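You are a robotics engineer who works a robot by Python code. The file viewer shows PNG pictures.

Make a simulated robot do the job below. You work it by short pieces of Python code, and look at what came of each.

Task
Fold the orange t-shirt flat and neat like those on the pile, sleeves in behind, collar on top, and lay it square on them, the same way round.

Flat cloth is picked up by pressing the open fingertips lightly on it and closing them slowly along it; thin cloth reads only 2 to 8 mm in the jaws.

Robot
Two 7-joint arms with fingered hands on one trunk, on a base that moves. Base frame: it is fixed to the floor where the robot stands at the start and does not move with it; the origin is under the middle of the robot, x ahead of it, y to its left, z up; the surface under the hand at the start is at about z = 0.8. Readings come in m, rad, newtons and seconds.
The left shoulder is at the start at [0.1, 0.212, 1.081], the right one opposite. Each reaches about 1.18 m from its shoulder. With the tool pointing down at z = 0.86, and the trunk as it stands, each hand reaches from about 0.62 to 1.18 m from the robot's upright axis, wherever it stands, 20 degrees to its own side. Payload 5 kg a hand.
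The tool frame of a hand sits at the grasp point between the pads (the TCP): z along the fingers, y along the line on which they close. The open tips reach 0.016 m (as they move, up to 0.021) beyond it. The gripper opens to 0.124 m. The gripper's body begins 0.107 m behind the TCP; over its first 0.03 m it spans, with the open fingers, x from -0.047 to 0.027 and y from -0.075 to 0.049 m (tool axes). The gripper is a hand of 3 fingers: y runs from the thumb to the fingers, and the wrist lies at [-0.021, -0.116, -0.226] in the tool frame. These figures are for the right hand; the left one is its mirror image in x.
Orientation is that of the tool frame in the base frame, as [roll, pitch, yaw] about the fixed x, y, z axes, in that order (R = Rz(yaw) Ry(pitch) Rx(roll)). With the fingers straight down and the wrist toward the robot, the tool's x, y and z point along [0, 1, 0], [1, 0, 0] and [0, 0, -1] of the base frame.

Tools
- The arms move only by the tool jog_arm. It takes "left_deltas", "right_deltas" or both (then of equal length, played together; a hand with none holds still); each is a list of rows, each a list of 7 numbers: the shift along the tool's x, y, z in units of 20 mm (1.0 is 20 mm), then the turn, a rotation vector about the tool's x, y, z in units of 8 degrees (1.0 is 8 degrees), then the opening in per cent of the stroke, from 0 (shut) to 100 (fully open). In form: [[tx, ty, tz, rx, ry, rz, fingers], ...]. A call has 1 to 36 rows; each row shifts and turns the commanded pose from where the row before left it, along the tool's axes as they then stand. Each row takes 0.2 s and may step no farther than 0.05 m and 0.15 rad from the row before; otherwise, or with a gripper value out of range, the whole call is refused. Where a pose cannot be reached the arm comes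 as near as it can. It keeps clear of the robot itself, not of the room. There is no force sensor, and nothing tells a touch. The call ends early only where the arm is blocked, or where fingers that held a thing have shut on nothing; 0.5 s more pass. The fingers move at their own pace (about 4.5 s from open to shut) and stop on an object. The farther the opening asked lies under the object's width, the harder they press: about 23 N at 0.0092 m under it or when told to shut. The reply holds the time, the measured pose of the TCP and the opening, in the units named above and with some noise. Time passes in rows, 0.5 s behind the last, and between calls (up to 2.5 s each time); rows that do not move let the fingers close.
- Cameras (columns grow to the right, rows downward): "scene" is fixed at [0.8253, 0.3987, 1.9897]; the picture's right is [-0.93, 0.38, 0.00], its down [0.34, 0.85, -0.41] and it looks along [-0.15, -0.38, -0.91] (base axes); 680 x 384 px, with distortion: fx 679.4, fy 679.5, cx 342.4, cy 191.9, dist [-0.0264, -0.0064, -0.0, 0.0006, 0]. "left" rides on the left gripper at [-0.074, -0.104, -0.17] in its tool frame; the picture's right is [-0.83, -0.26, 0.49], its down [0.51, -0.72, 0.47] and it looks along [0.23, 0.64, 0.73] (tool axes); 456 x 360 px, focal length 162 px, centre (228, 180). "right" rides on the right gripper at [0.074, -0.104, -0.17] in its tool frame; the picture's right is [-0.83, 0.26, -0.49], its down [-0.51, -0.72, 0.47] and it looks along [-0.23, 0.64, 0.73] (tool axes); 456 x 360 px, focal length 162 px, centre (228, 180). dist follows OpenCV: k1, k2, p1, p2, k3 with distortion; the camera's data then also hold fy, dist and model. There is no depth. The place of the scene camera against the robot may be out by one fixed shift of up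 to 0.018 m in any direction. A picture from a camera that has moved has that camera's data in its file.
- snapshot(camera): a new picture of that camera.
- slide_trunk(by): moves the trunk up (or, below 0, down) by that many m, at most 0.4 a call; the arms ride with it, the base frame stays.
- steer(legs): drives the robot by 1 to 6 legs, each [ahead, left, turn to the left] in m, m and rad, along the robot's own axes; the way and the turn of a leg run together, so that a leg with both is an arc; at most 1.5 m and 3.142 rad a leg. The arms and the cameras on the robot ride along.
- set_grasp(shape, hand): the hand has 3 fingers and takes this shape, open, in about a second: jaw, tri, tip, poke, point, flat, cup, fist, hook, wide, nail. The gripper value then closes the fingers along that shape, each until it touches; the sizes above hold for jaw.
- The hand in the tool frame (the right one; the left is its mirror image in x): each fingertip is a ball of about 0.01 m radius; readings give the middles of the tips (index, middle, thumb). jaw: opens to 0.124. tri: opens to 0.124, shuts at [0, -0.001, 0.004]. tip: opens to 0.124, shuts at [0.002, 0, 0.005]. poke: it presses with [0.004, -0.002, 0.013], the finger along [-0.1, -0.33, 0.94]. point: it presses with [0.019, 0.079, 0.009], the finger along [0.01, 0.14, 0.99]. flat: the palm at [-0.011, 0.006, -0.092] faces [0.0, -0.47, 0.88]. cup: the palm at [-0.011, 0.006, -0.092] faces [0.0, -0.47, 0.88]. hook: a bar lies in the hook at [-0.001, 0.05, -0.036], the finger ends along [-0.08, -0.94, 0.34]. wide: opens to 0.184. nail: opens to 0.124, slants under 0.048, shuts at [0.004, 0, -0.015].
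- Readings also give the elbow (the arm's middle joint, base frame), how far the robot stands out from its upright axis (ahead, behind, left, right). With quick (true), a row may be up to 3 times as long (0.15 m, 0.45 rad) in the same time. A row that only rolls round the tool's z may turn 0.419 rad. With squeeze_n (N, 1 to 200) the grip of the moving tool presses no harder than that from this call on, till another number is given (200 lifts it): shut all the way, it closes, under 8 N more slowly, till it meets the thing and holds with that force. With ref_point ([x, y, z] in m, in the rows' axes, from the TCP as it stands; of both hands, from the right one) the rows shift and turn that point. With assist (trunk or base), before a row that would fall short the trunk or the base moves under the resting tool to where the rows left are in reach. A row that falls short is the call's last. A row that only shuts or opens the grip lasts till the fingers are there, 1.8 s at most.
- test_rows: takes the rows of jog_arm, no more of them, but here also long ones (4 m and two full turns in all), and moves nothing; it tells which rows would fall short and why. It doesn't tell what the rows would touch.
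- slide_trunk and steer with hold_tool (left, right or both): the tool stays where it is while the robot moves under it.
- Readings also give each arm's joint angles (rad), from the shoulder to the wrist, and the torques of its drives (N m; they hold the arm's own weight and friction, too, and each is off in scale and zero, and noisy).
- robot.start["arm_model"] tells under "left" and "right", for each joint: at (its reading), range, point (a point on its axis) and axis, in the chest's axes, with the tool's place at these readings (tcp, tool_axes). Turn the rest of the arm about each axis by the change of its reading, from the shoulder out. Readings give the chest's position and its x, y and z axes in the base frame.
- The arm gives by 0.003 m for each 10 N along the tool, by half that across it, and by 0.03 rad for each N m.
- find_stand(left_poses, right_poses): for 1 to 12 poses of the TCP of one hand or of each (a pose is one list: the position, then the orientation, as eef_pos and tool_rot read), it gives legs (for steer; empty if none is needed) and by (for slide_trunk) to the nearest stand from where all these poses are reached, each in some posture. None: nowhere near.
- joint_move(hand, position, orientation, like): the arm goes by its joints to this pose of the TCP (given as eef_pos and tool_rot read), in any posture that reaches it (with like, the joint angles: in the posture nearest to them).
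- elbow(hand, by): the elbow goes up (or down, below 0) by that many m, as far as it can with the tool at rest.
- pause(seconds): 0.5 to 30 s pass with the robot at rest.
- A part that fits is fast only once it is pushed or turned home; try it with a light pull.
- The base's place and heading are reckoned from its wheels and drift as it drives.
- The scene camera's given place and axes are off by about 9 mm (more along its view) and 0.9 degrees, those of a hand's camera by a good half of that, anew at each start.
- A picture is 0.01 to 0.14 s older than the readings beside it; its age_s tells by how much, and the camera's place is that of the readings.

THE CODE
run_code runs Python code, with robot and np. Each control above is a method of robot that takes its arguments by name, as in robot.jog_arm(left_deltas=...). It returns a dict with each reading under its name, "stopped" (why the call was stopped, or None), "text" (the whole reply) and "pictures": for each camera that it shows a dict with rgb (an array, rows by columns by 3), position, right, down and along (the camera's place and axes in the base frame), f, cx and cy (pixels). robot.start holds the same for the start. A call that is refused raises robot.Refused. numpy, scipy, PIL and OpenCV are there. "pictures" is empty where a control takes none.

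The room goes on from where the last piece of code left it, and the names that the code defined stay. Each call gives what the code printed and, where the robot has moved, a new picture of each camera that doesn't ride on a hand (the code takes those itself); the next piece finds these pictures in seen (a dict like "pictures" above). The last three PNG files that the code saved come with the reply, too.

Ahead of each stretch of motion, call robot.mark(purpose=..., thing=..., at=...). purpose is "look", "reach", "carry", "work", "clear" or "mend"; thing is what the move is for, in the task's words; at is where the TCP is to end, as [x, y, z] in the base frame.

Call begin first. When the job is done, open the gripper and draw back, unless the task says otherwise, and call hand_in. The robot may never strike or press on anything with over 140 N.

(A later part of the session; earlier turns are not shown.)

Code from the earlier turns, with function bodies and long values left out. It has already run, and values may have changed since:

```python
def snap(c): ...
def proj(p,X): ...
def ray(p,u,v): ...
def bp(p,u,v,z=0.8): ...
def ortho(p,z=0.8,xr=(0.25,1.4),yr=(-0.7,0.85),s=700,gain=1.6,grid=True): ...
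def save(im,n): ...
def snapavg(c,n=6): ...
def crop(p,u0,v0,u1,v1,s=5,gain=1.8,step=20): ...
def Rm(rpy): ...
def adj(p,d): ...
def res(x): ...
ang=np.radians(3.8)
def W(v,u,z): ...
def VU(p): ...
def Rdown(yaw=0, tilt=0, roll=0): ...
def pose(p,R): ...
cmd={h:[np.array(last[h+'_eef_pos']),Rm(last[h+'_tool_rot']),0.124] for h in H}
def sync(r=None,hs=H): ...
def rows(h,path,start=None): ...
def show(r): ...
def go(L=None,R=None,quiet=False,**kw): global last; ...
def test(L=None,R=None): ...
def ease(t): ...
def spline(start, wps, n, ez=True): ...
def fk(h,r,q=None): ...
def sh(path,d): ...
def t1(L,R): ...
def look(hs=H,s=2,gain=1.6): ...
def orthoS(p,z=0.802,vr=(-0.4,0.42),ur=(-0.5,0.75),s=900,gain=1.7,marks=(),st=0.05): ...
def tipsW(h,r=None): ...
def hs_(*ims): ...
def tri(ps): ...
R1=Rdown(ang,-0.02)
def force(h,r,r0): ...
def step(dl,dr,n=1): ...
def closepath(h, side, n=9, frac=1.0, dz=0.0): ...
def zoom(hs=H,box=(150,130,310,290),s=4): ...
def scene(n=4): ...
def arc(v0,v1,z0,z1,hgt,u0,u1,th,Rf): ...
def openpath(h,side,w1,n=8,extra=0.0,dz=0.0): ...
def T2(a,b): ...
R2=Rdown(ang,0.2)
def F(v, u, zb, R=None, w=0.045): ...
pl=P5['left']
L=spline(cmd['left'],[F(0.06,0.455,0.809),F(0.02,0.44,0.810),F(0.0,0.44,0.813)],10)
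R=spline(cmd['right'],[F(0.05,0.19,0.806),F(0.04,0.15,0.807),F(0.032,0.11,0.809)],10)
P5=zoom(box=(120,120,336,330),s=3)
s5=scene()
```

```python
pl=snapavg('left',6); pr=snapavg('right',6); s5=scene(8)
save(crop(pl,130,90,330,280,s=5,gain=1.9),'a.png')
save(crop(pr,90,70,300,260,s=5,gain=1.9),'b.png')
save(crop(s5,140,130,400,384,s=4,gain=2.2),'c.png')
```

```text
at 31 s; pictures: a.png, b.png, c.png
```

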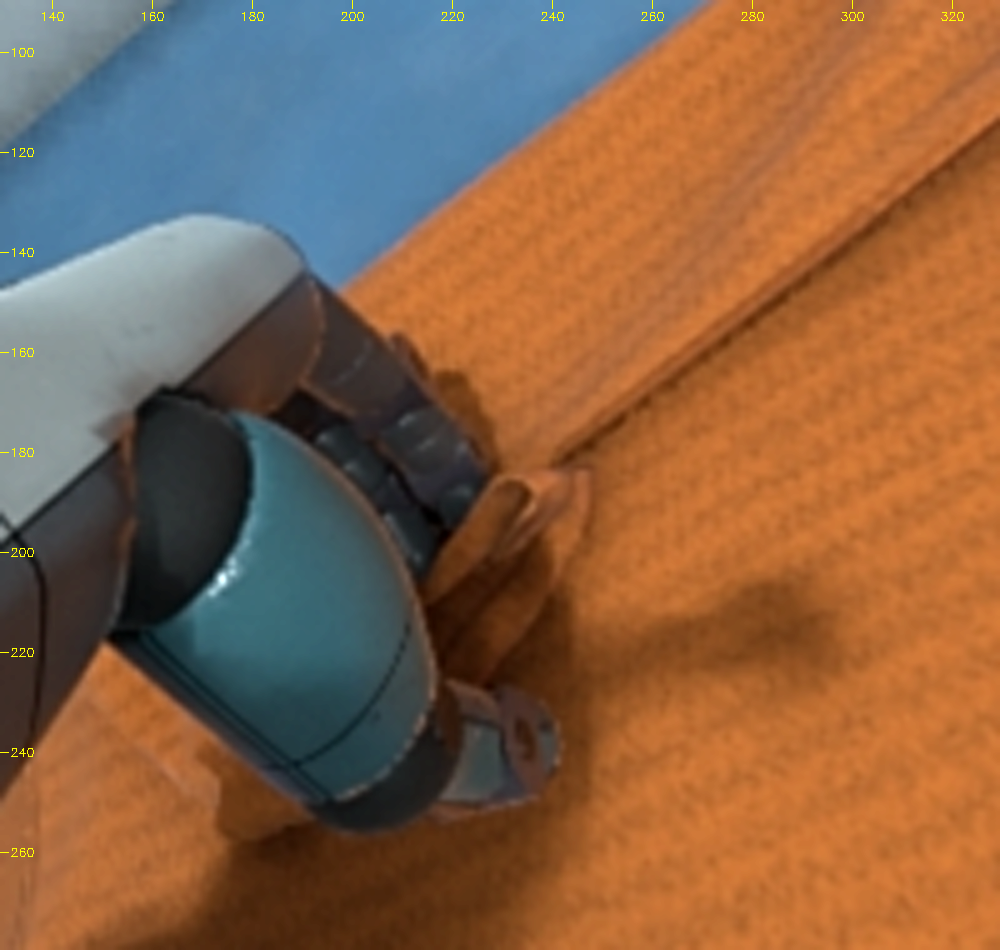

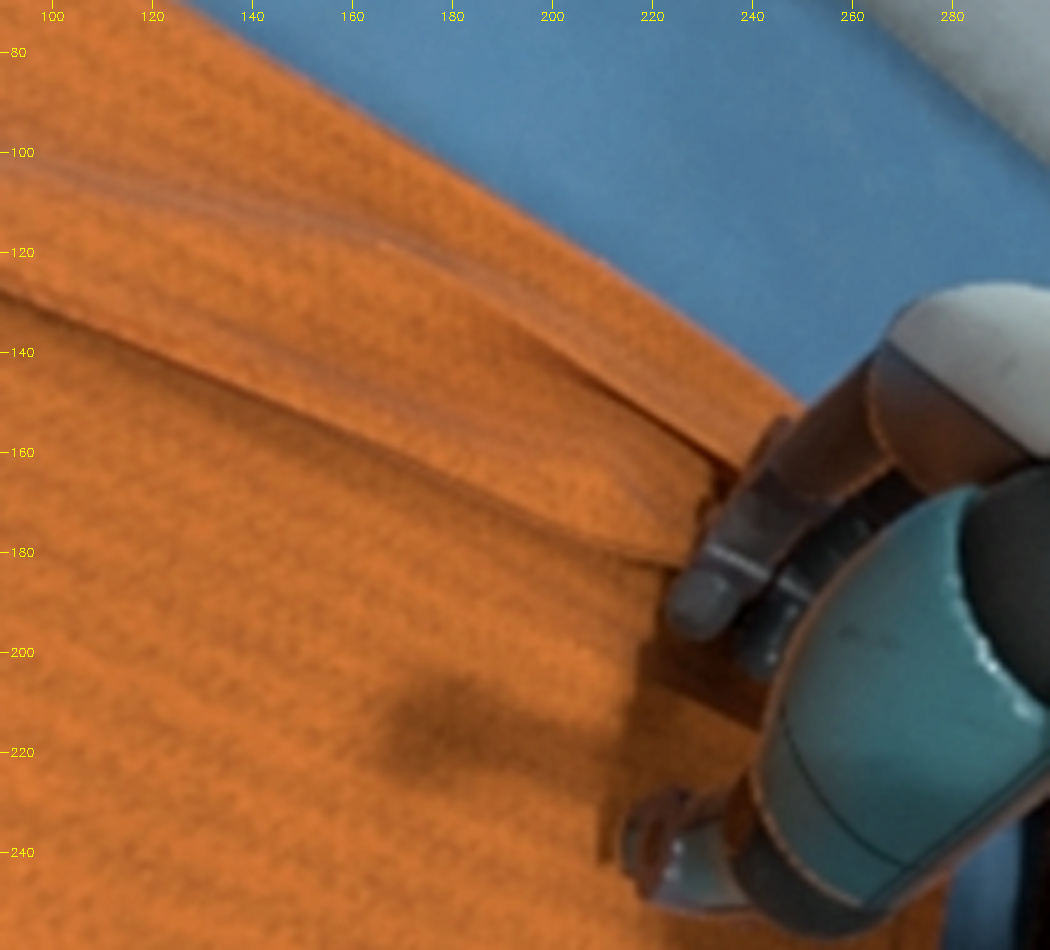

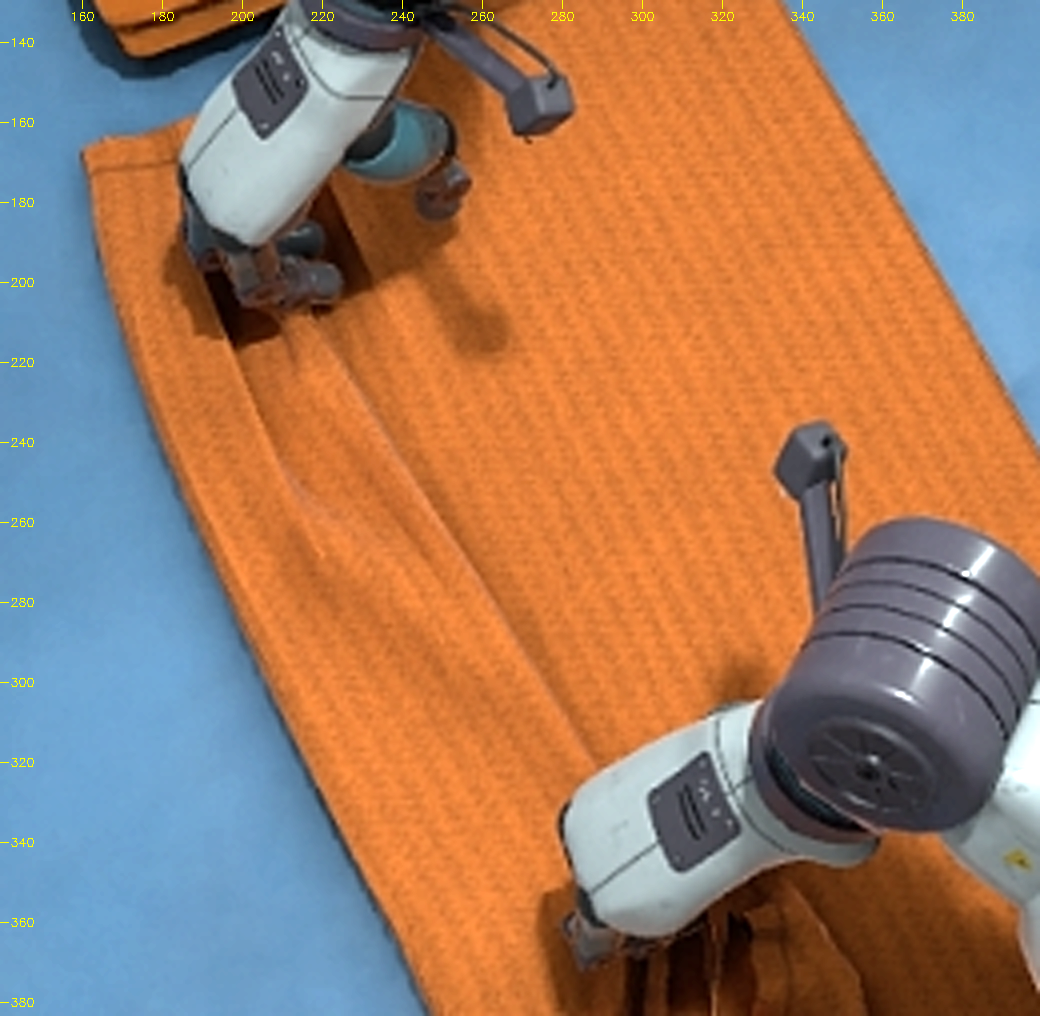

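```python
L=spline(cmd['left'],[F(-0.008,0.44,0.818),F(-0.05,0.43,0.817),F(-0.085,0.42,0.818),F(-0.085,0.44,0.85),F(0.0,0.52,0.865)],16)
R=spline(cmd['right'],[F(0.035,0.105,0.838),F(0.085,0.05,0.84),F(0.098,0.04,0.825),F(0.098,0.04,0.804)],10)
R+=spline(R[-1],[F(0.134,0.04,0.804)],6)
robot.mark(purpose='mend',thing='orange t-shirt, ripple at the hem and curled sleeve',at=list(map(float,R[-1][0])))
r=go(L,R); P5=zoom(box=(120,120,336,330),s=3)
s5=scene(); save(orthoS(s5,vr=(-0.25,0.25),ur=(-0.1,0.6),s=1600),'a.png')
save(orthoS(P5['left'],z=0.815,vr=(-0.15,0.2),ur=(0.25,0.72),s=2000,marks=tipsW('left')),'b.png')
```

```text
t 35.0 stopped None
left [0.7675 0.2548 0.8858] err [-0.5356 -0.3441 -0.4578] rot [-0.0014  0.0028  0.0036] w 0.0453 vu [-0.0309  0.5197]
right [ 0.9335 -0.2152  0.8255] err [-0.0524 -0.2801  0.2422] rot [0.0006 0.0004 0.0021] w 0.0447 vu [0.1036 0.0397]
at 35 s; pictures: scene, z.png, a.png, b.png
```

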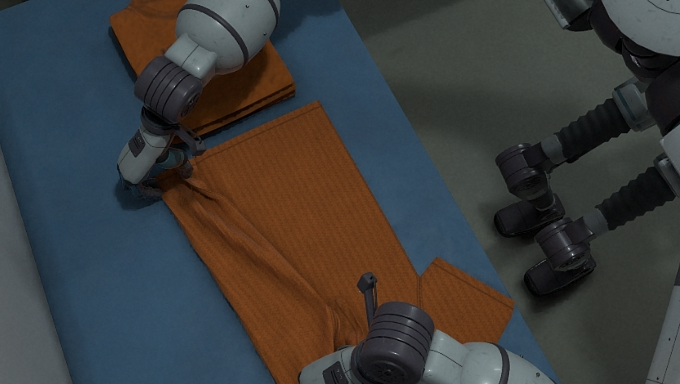

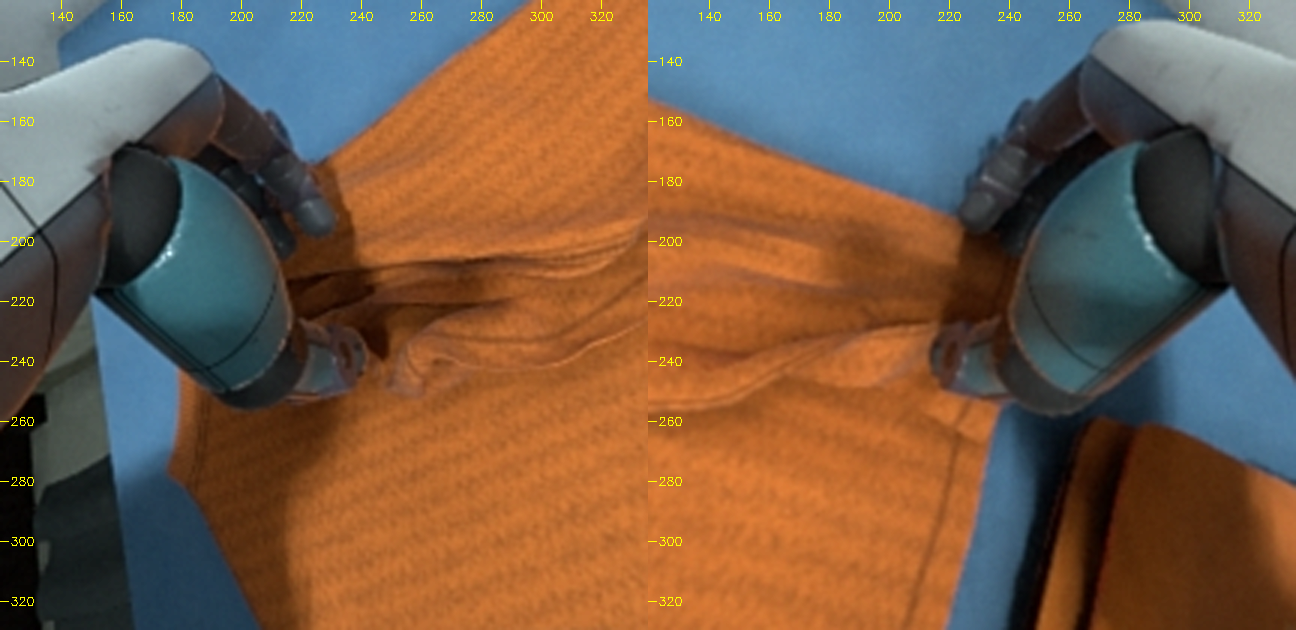

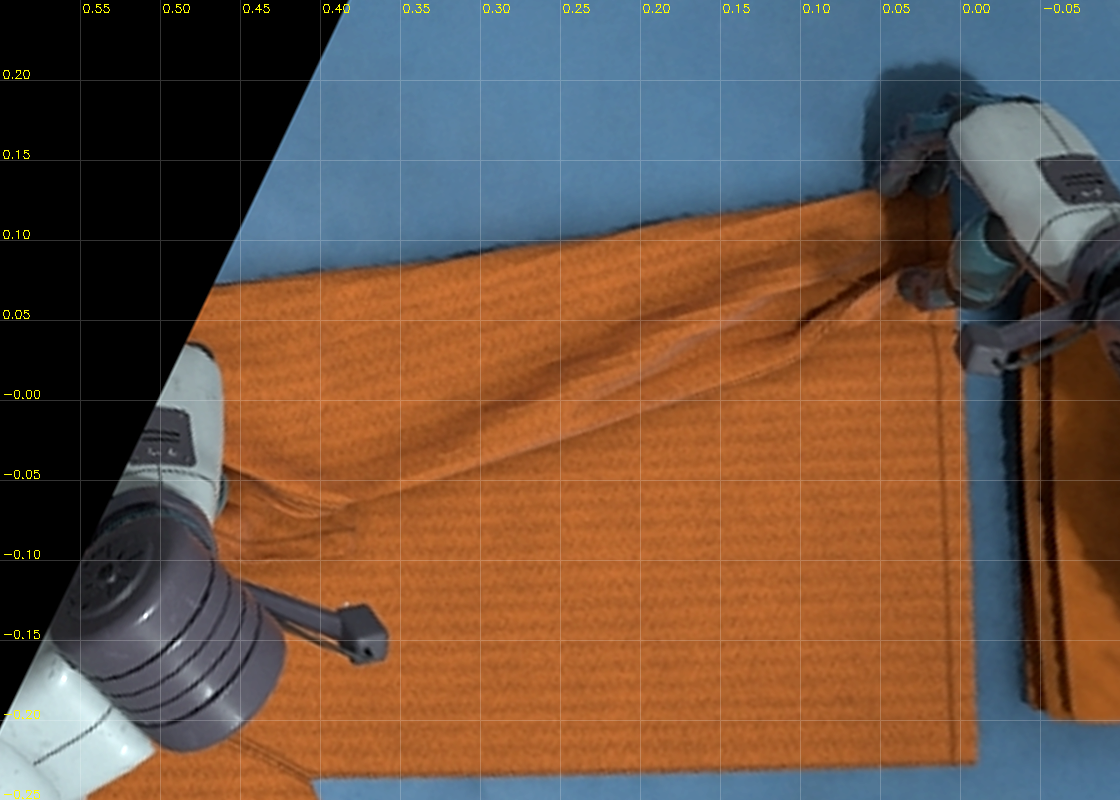

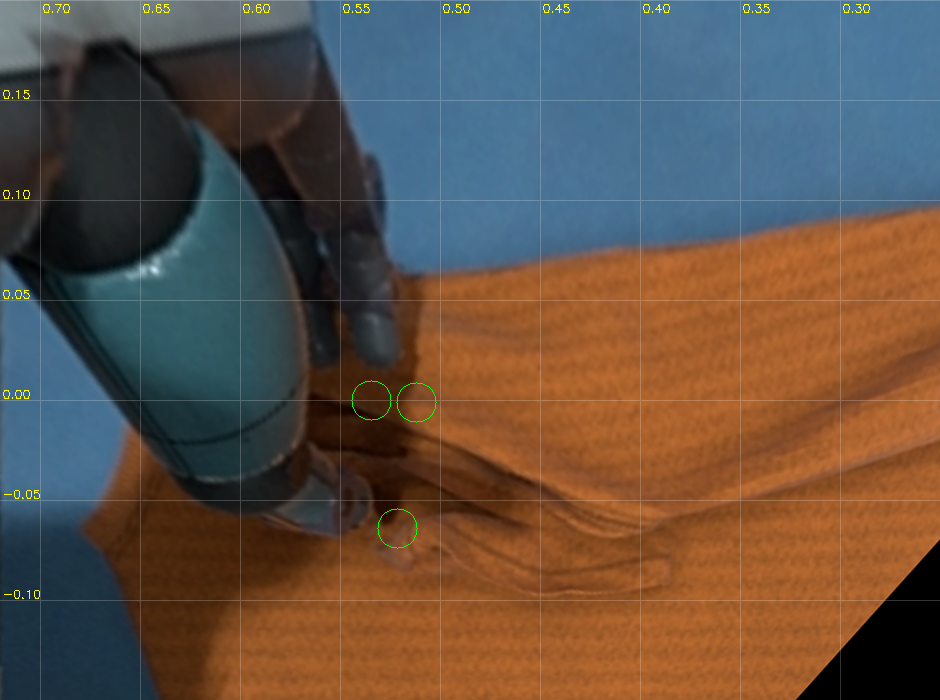

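```python
pl=snapavg('left',8); pr=snapavg('right',8); s5=scene(8)
save(crop(pl,170,160,370,300,s=6,gain=1.9),'a.png')
save(crop(pr,90,160,270,300,s=6,gain=1.9),'b.png')
save(crop(s5,130,130,400,384,s=4,gain=2.2),'c.png')
```

```text
at 35 s; pictures: a.png, b.png, c.png
```

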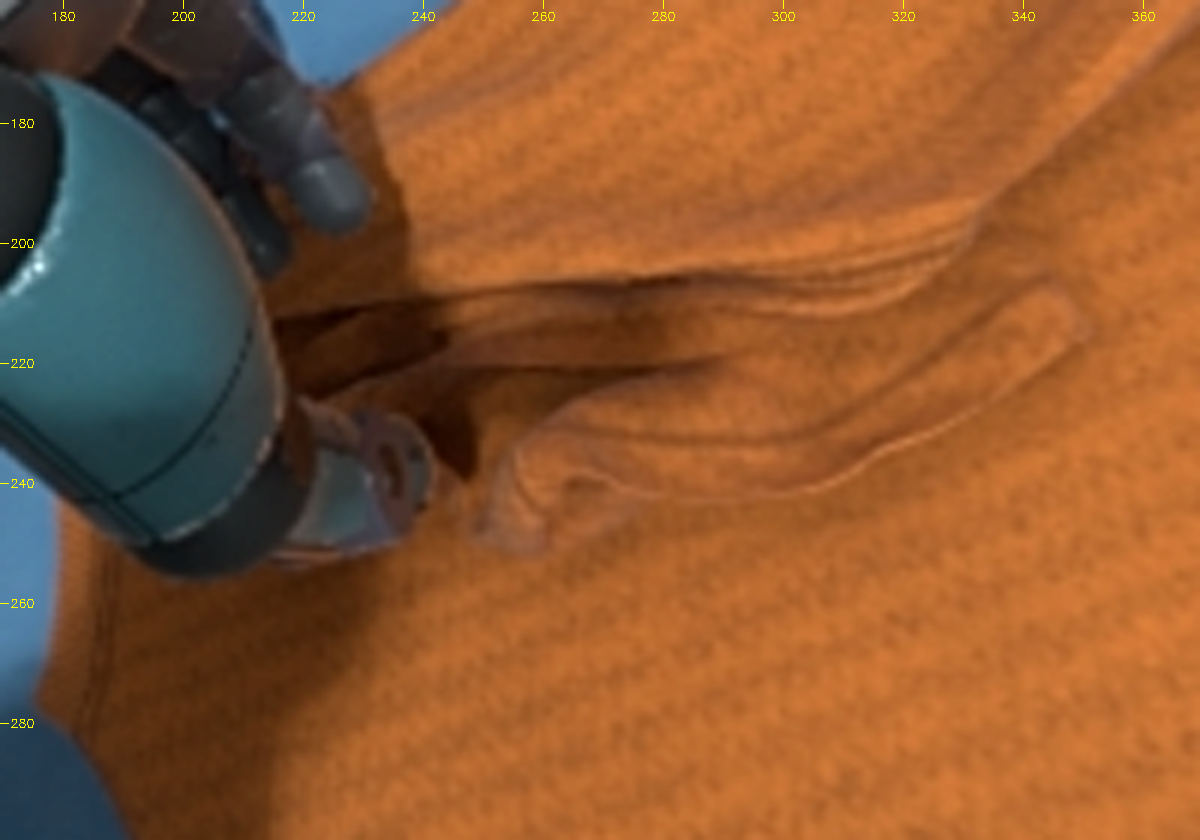

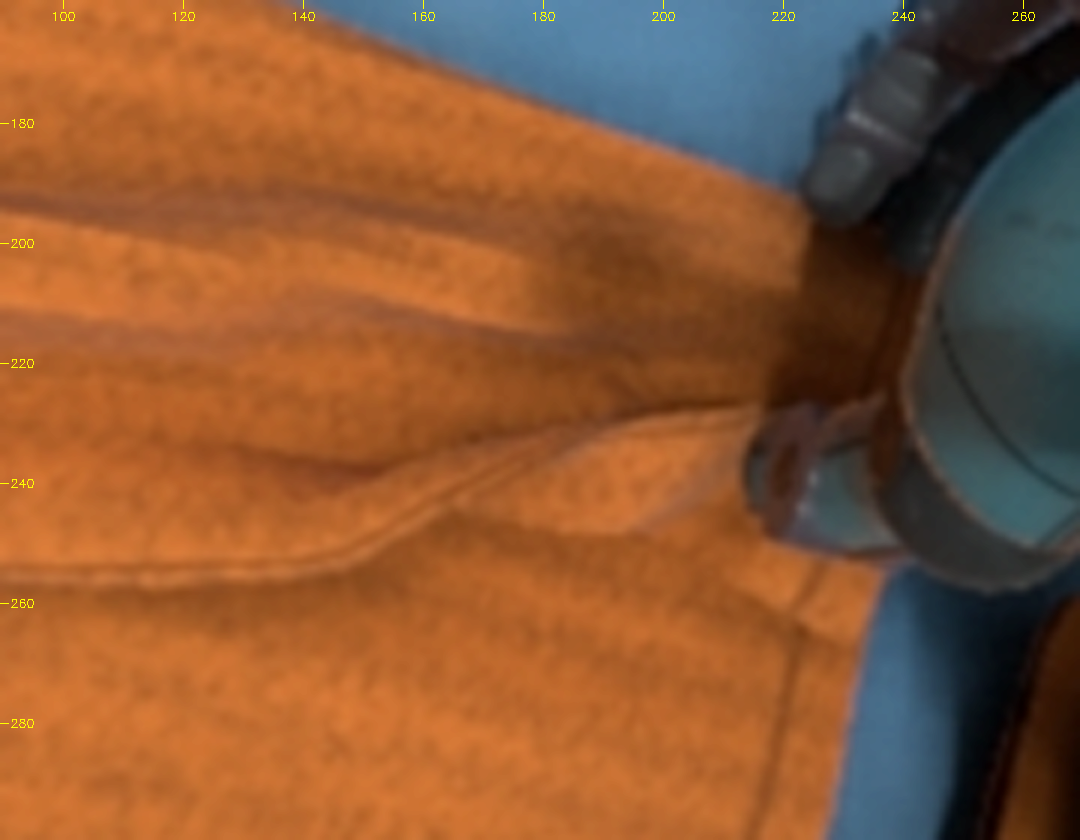

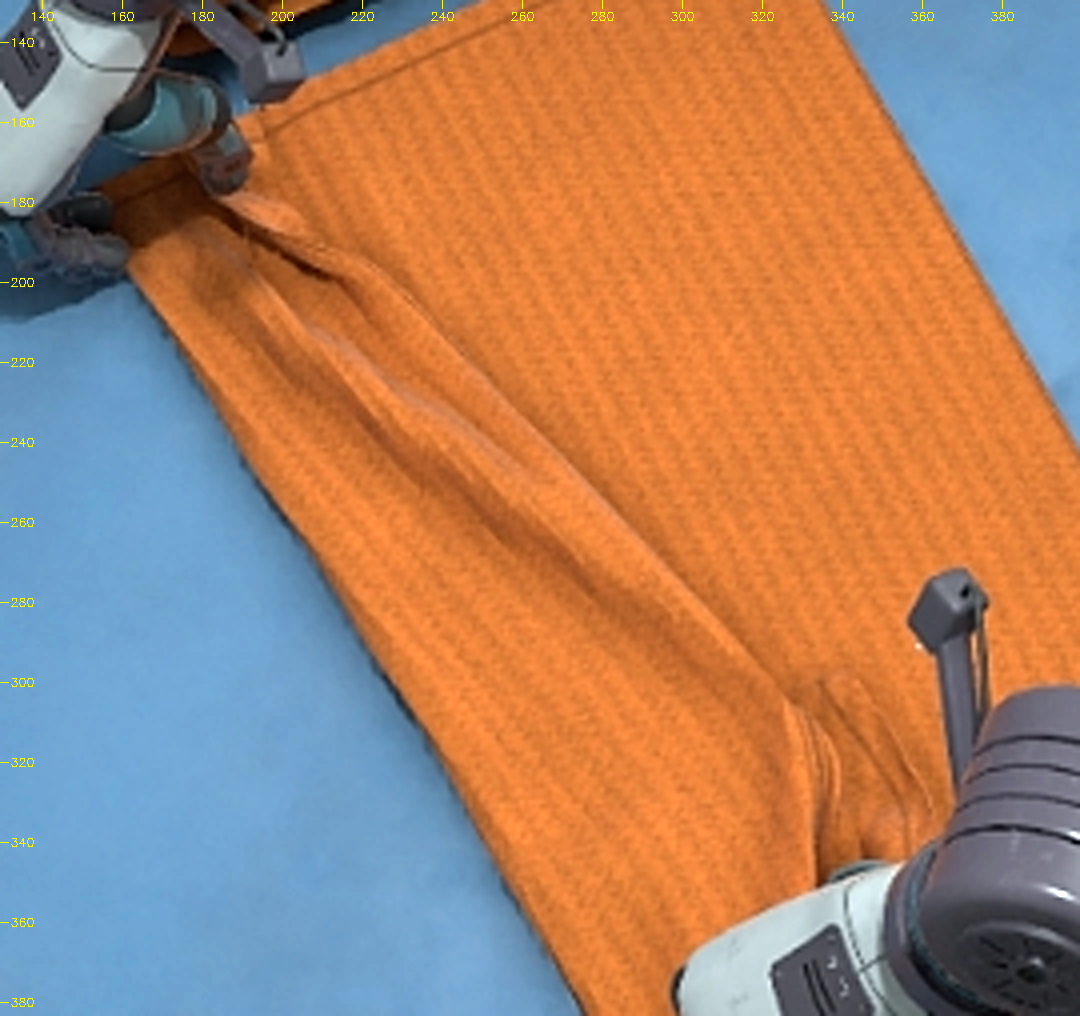

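```python
RA=Rdown(ang-np.radians(75),-0.02)
L=spline(cmd['left'],[(W(-0.065,0.55,0.89),RA,0.045)],12)
R=spline(cmd['right'],[(W(0.10,0.035,0.85),R2,0.045),(W(0.085,0.0,0.885),R1,0.035)],12)
print(t1(L+[(W(-0.07,0.53,0.825),RA,0.045),(W(0.0,0.53,0.92),RA,0.045),(W(0.14,0.53,1.02),RA,0.045),(W(0.24,0.53,1.0),RA,0.045),(W(0.3,0.53,0.93),RA,0.045)],None))
print(t1(L,R))
robot.mark(purpose='mend',thing='orange t-shirt, bunched far sleeve',at=list(map(float,W(-0.07,0.53,0.825))))
r=go(L,R)
pl=snapavg('left',6); pr=snapavg('right',6); s5=scene(8)
save(crop(pl,140,140,380,340,s=5,gain=1.9),'a.png')
save(crop(pr,90,160,270,300,s=6,gain=1.9),'b.png')
save(orthoS(s5,z=0.812,vr=(-0.25,0.25),ur=(-0.1,0.6),s=1800,gain=2),'c.png')
```

```text
left hand would fall short: row 16, 17 (row 16: the arm is stretched; short by 0.028 m and 0.0 rad; no clear posture reaches the last pose from here; it does with the base 0.2 m ahead and 0.0 to the left; with assist the robot looks for a place from which the rows are in reach)
every row is in reach
t 37.9 stopped None
left [0.7315 0.282  0.8895] err [ 0.0077 -0.783  -0.5   ] rot [-0.0006  0.0021 -0.0028] w 0.0453 vu [-0.065   0.5492]
right [ 0.918  -0.2569  0.8855] err [ 0.3869 -0.8333  0.5   ] rot [-0.0006 -0.      0.0021] w 0.0358 vu [ 0.0853 -0.0009]
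at 38 s; pictures: scene, a.png, b.png, c.png
```

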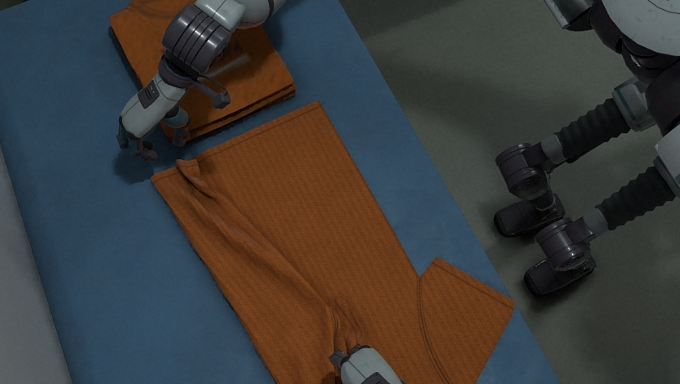

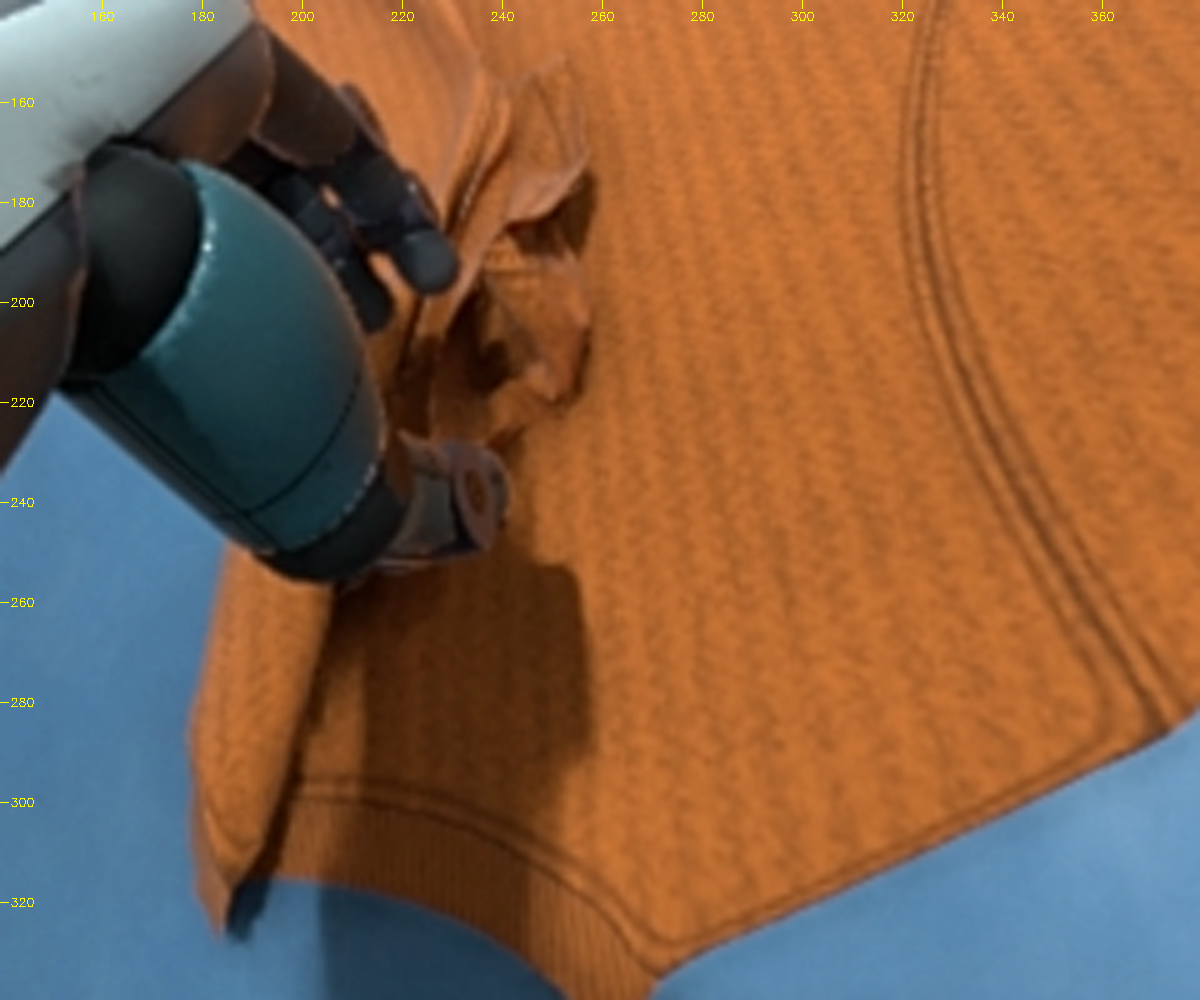

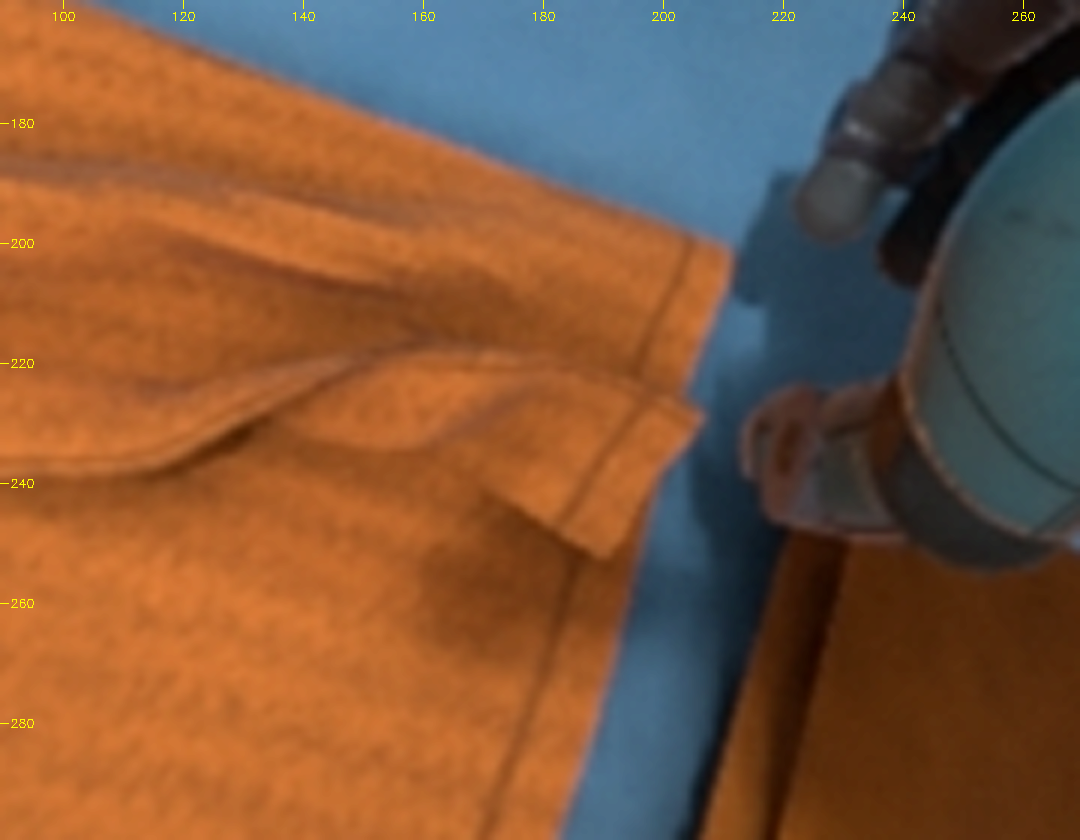

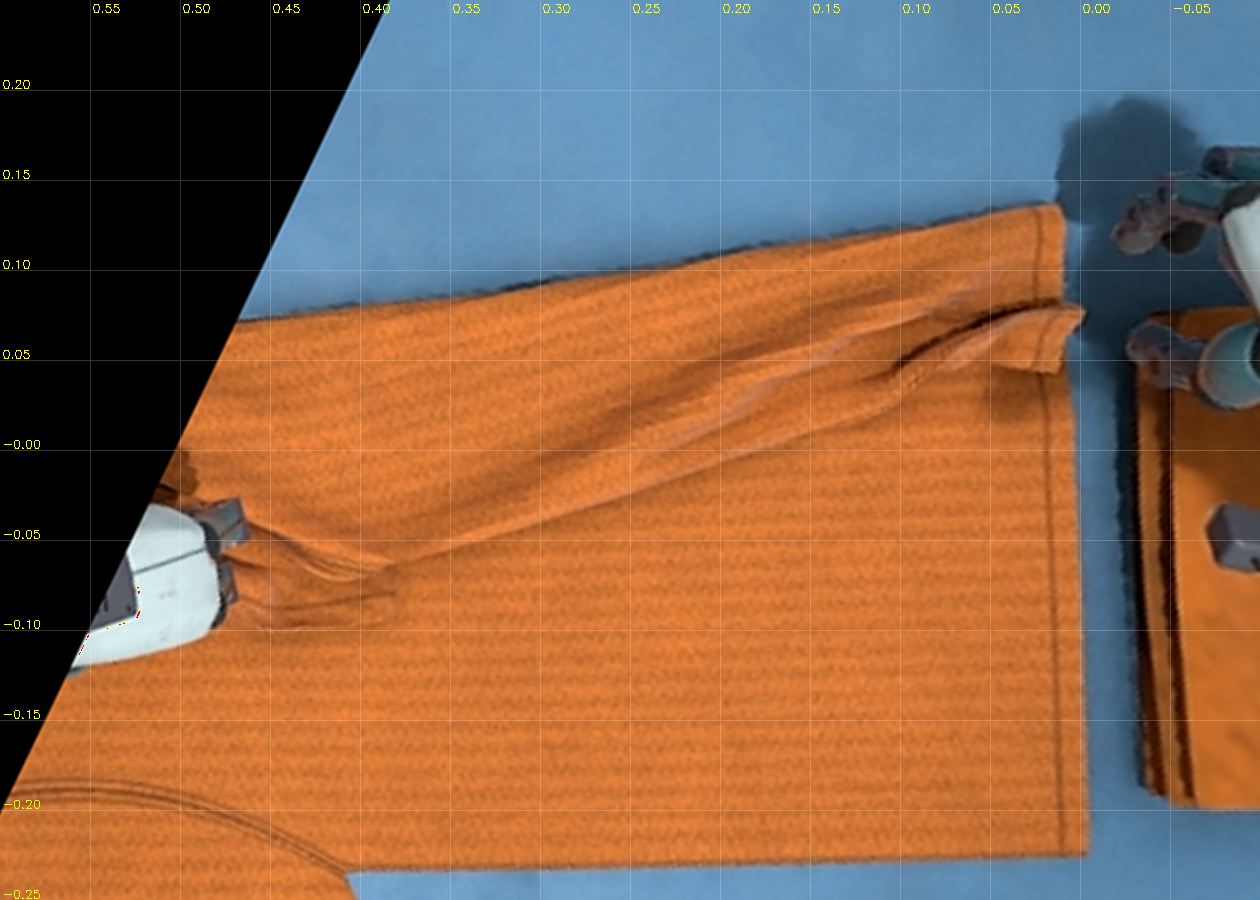

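```python
print('pleat apex',T2((P5['left'],(257,236)),(pl,(240.5,185))))
print('slv low corner',T2((P5['left'],(351,214.5)),(pl,(252,151))), T2((s5,(341.5,297)),(pl,(252,151))))
print('tip outer',T2((P5['left'],(249,249)),(pl,(252,219.5))))
save(crop(pl,205,140,285,240,s=10,gain=2.3,step=10),'a.png')
save(crop(P5['left'],225,205,305,265,s=12,gain=2.3,step=10),'b.png')
save(crop(s5,140,140,240,220,s=10,gain=2.3,step=10),'c.png')
```

```text
pleat apex (array([-0.0753,  0.4972,  0.8641]), array([4.3, 3.2]))
slv low corner (array([-0.0912,  0.3856,  0.8136]), array([0.4, 0.2])) (array([-0.0919,  0.3826,  0.8115]), array([0.7, 0.6]))
tip outer (array([-0.0741,  0.5331,  0.8113]), array([0.8, 0.7]))
at 38 s; pictures: a.png, b.png, c.png
```

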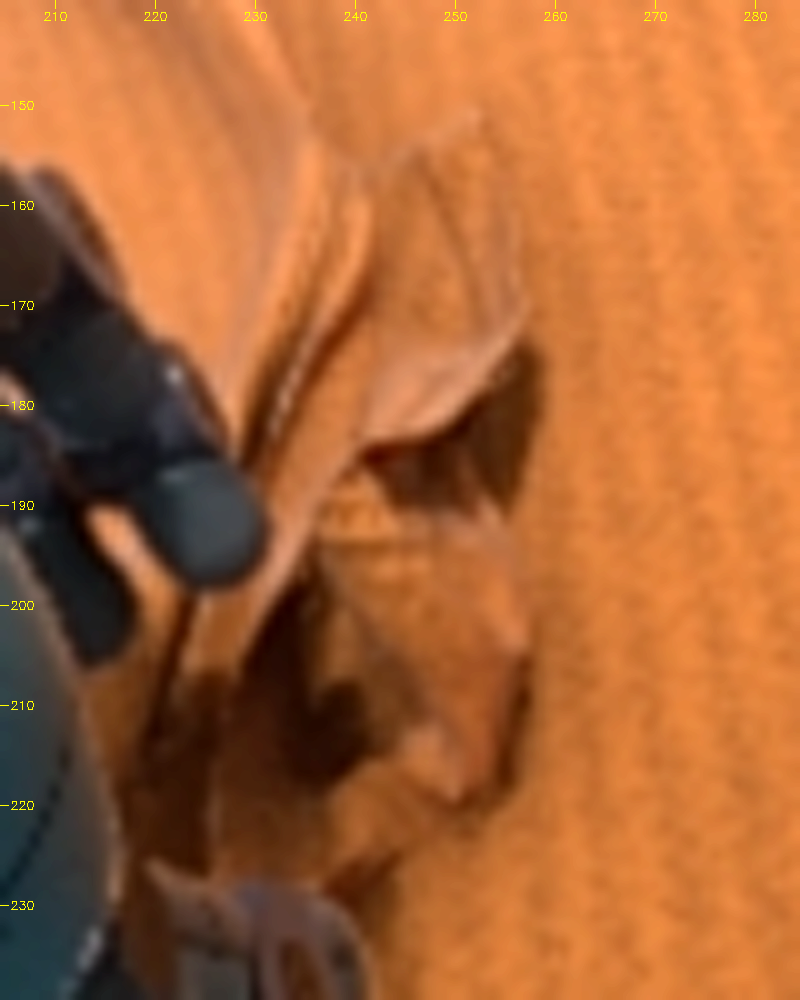

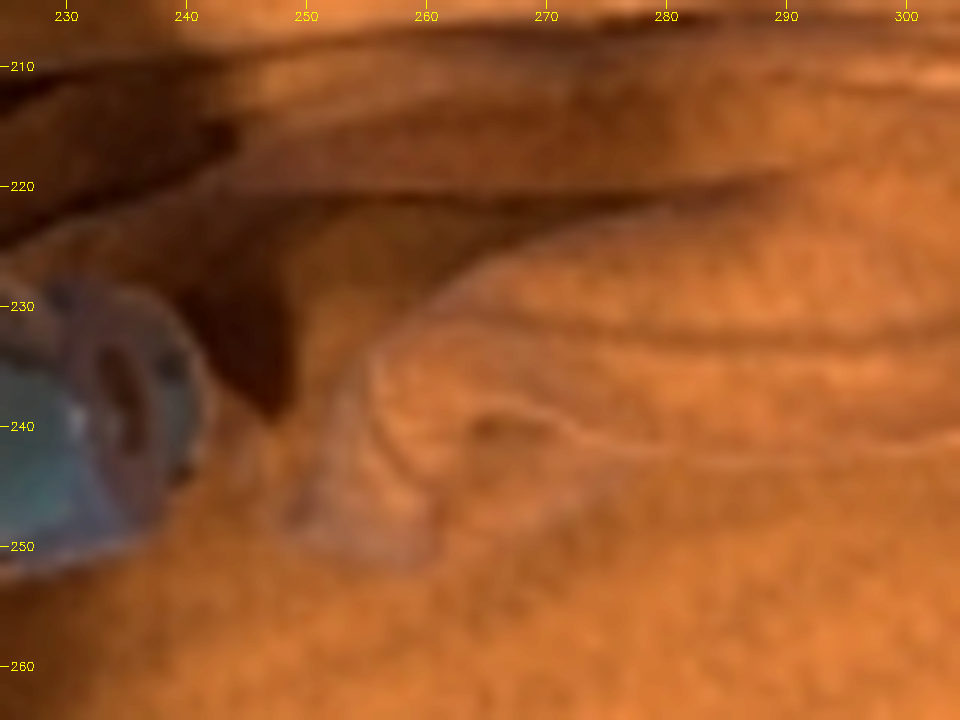

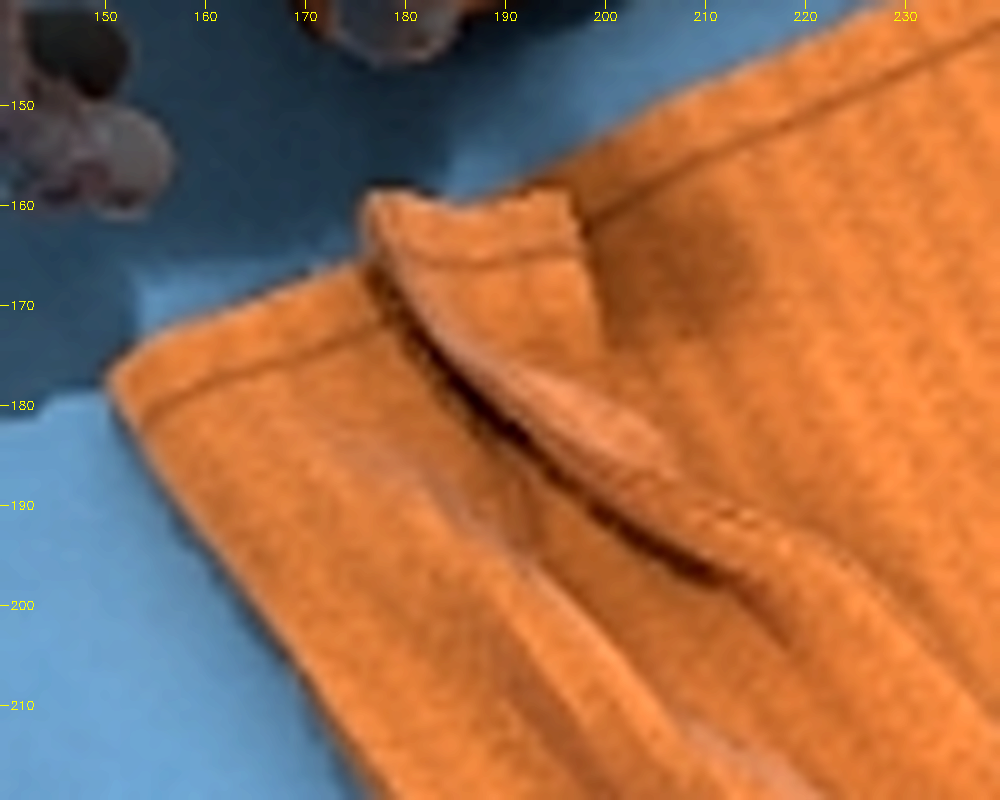

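```python
for a_,b_ in [((267,238.5),(247,183)),((267,238.5),(250,181.5)),((262,231),(241,183)),((256,237),(238,191)),((260,245),(246,193)),((260,251),(257,203)),((305,242),(257,170)),((275,246),(254,190))]:
    print(a_,b_,T2((P5['left'],a_),(pl,b_)))
print('hem corner',T2((s5,(176.5,158.5)),(pr,(206.5,228.5))))
print('hem crease',T2((s5,(195.5,158.5)),(pr,(190.5,252))))
print('fold corner',T2((s5,(150.5,177)),(pr,(211.5,201))))
print('edge@stitch',T2((s5,(179,164.5)),(pr,(197.5,224.5))))
save(orthoS(pl,z=0.812,vr=(-0.25,0.15),ur=(0.3,0.75),s=2000,marks=tipsW('left')),'b.png')
```

```text
(267, 238.5) (247, 183) (array([-0.0819,  0.4895,  0.8527]), array([4.4, 3.2]))
(267, 238.5) (250, 181.5) (array([-0.0846,  0.4888,  0.8527]), array([6.8, 4.8]))
(262, 231) (241, 183) (array([-0.0728,  0.4896,  0.8582]), array([5.1, 3.7]))
(256, 237) (238, 191) (array([-0.0713,  0.5018,  0.8578]), array([1. , 0.7]))
(260, 245) (246, 193) (array([-0.081 ,  0.5038,  0.8486]), array([0.8, 0.6]))
(260, 251) (257, 203) (array([-0.0873,  0.5134,  0.824 ]), array([1.8, 1.5]))
(305, 242) (257, 170) (array([-0.0992,  0.4527,  0.8303]), array([1.1, 0.7]))
(275, 246) (254, 190) (array([-0.0883,  0.4903,  0.8287]), array([0.7, 0.5]))
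hem corner (array([0.076 , 0.0089, 0.8323]), array([0.4, 0.5]))
hem crease (array([0.0433, 0.0133, 0.8123]), array([0.3, 0.4]))
fold corner (array([0.1356, 0.0117, 0.8101]), array([0.2, 0.2]))
edge@stitch (array([0.0757, 0.0233, 0.8322]), array([0.6, 0.9]))
at 38 s; pictures: b.png
```

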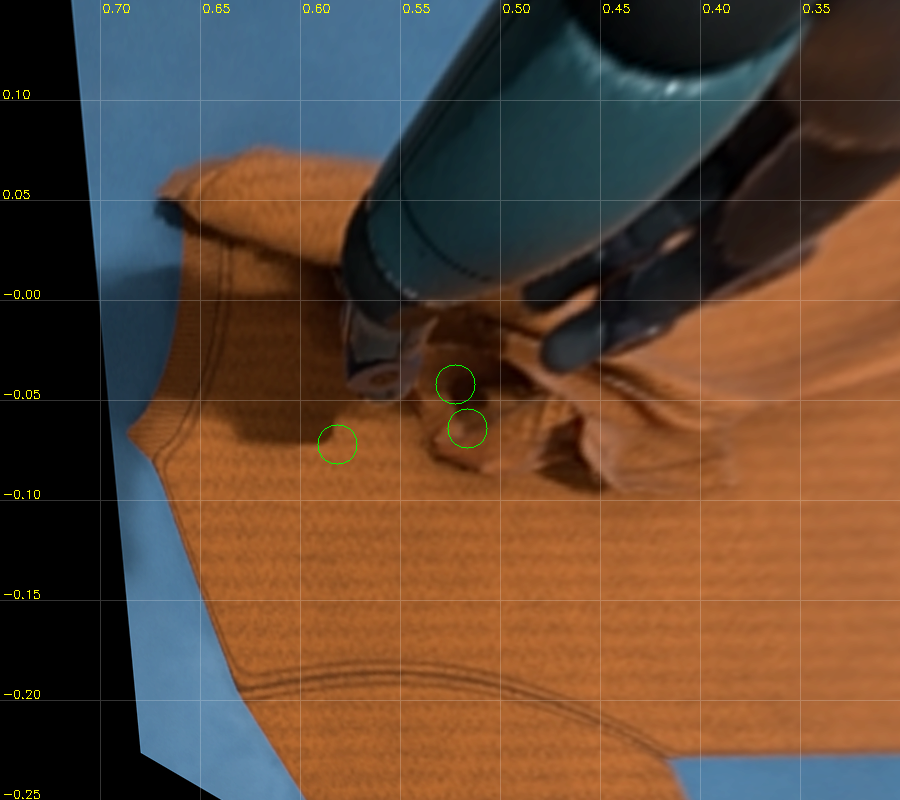

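```python
RB=Rdown(ang-np.radians(25),-0.02)
L=spline(cmd['left'],[(W(-0.074,0.505,0.878),RB,0.045),(W(-0.075,0.5,0.85),RB,0.045)],10)
R=spline(cmd['right'],[(W(0.068,0.022,0.86),R1,0.04),(W(0.066,0.026,0.828),R1,0.04)],10)
print(t1(L,R))
r=go(L,R); P6=zoom(box=(170,150,300,280),s=5)
save(crop(scene(),120,120,240,220,s=8,gain=2.3,step=10),'c.png')
```

```text
every row is in reach
t 40.3 stopped None
left [0.7249 0.232  0.849 ] err [ 0.0721 -0.2302 -1.    ] rot [-0.0006  0.002  -0.0002] w 0.0453 vu [-0.0749  0.4998]
right [ 0.8975 -0.2317  0.8288] err [ 0.5682 -0.3169  0.8   ] rot [-0.0006 -0.      0.0021] w 0.0394 vu [0.0665 0.0256]
at 40 s; pictures: scene, z.png, c.png
```

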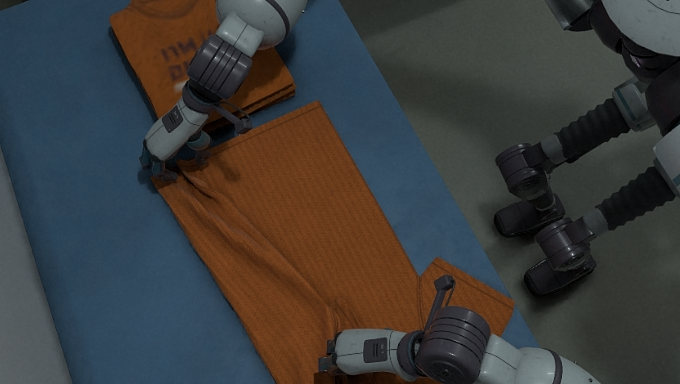

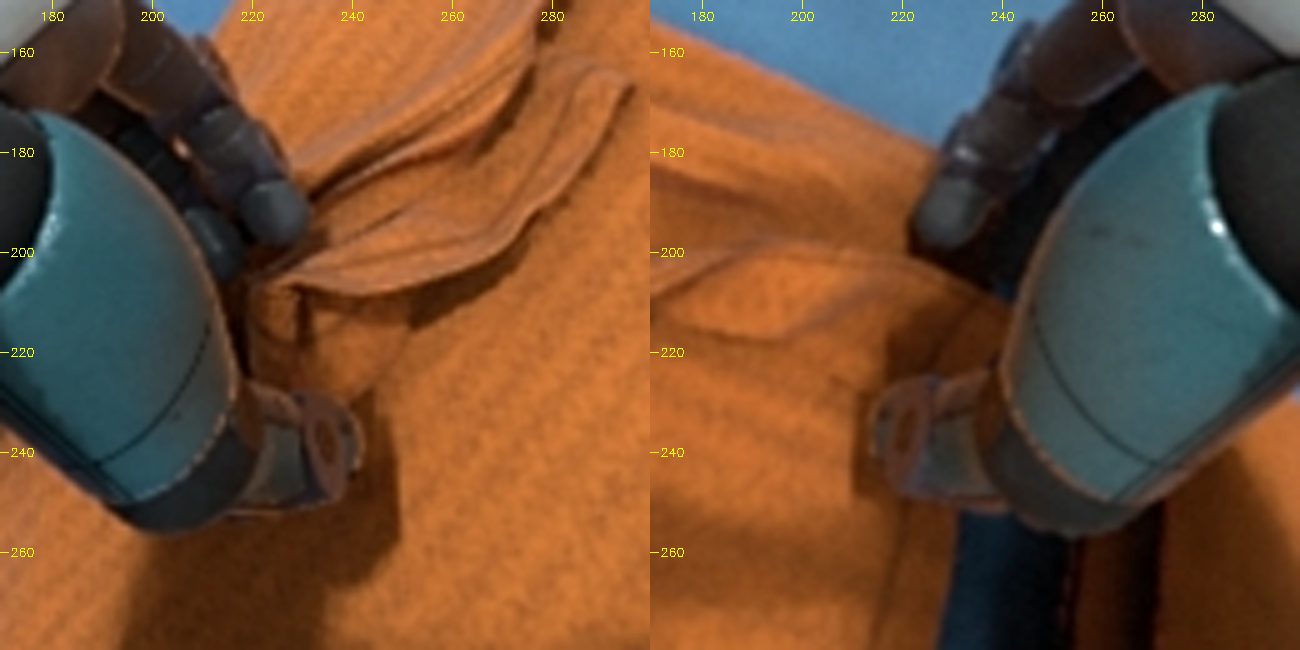

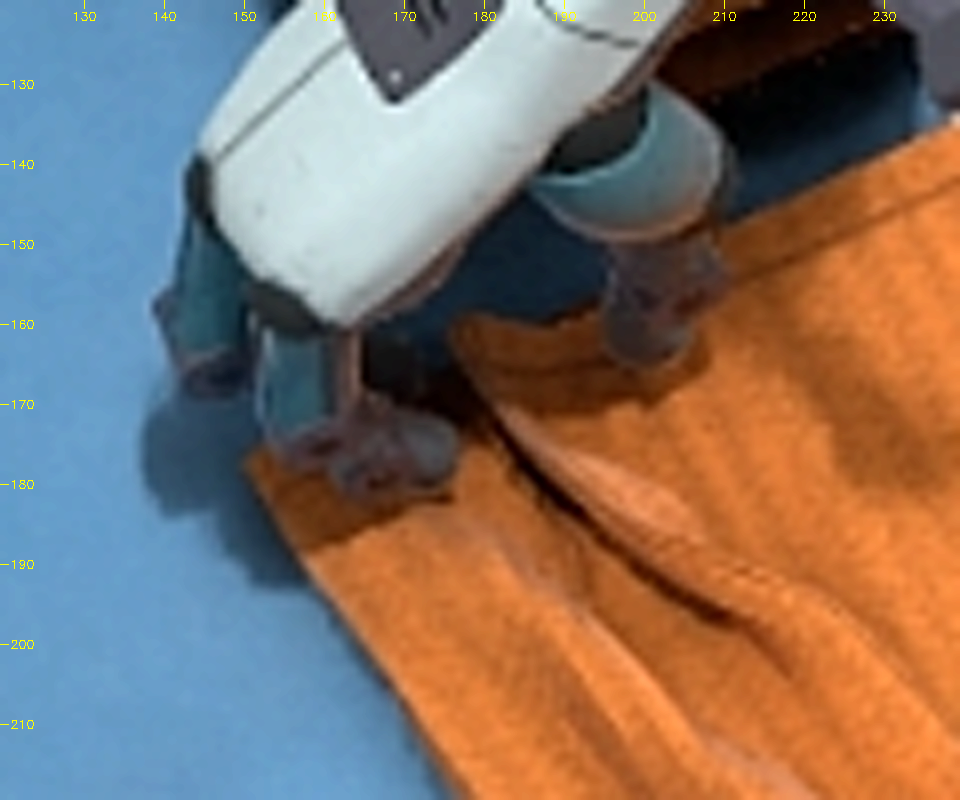

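```python
print(T2((P6['left'],(227,206.5)),(pl,(241,184))),T2((P6['left'],(229.5,208)),(pl,(245,183.5))))
r=go(closepath('left',-1,n=8,frac=0.0,dz=-0.004),closepath('right',-1,n=8,frac=0.5,dz=0.001)); P6=zoom(box=(170,150,300,280),s=5)
save(crop(scene(),120,120,240,220,s=8,gain=2.3,step=10),'c.png')
```

```text
(array([-0.0787,  0.4906,  0.858 ]), array([0., 0.])) (array([-0.0839,  0.4903,  0.8569]), array([1.1, 0.8]))
t 42.7 stopped None
left [0.7249 0.2324 0.8461] err [0.0721 0.1698 0.1   ] rot [-0.0006  0.002  -0.0002] w 0.0 vu [-0.0749  0.5002]
right [ 0.888  -0.2325  0.8291] err [ 1.0462 -0.4542  0.1   ] rot [-0.0006 -0.      0.0021] w 0.0 vu [0.057  0.0255]
at 43 s; pictures: scene, z.png, c.png
```

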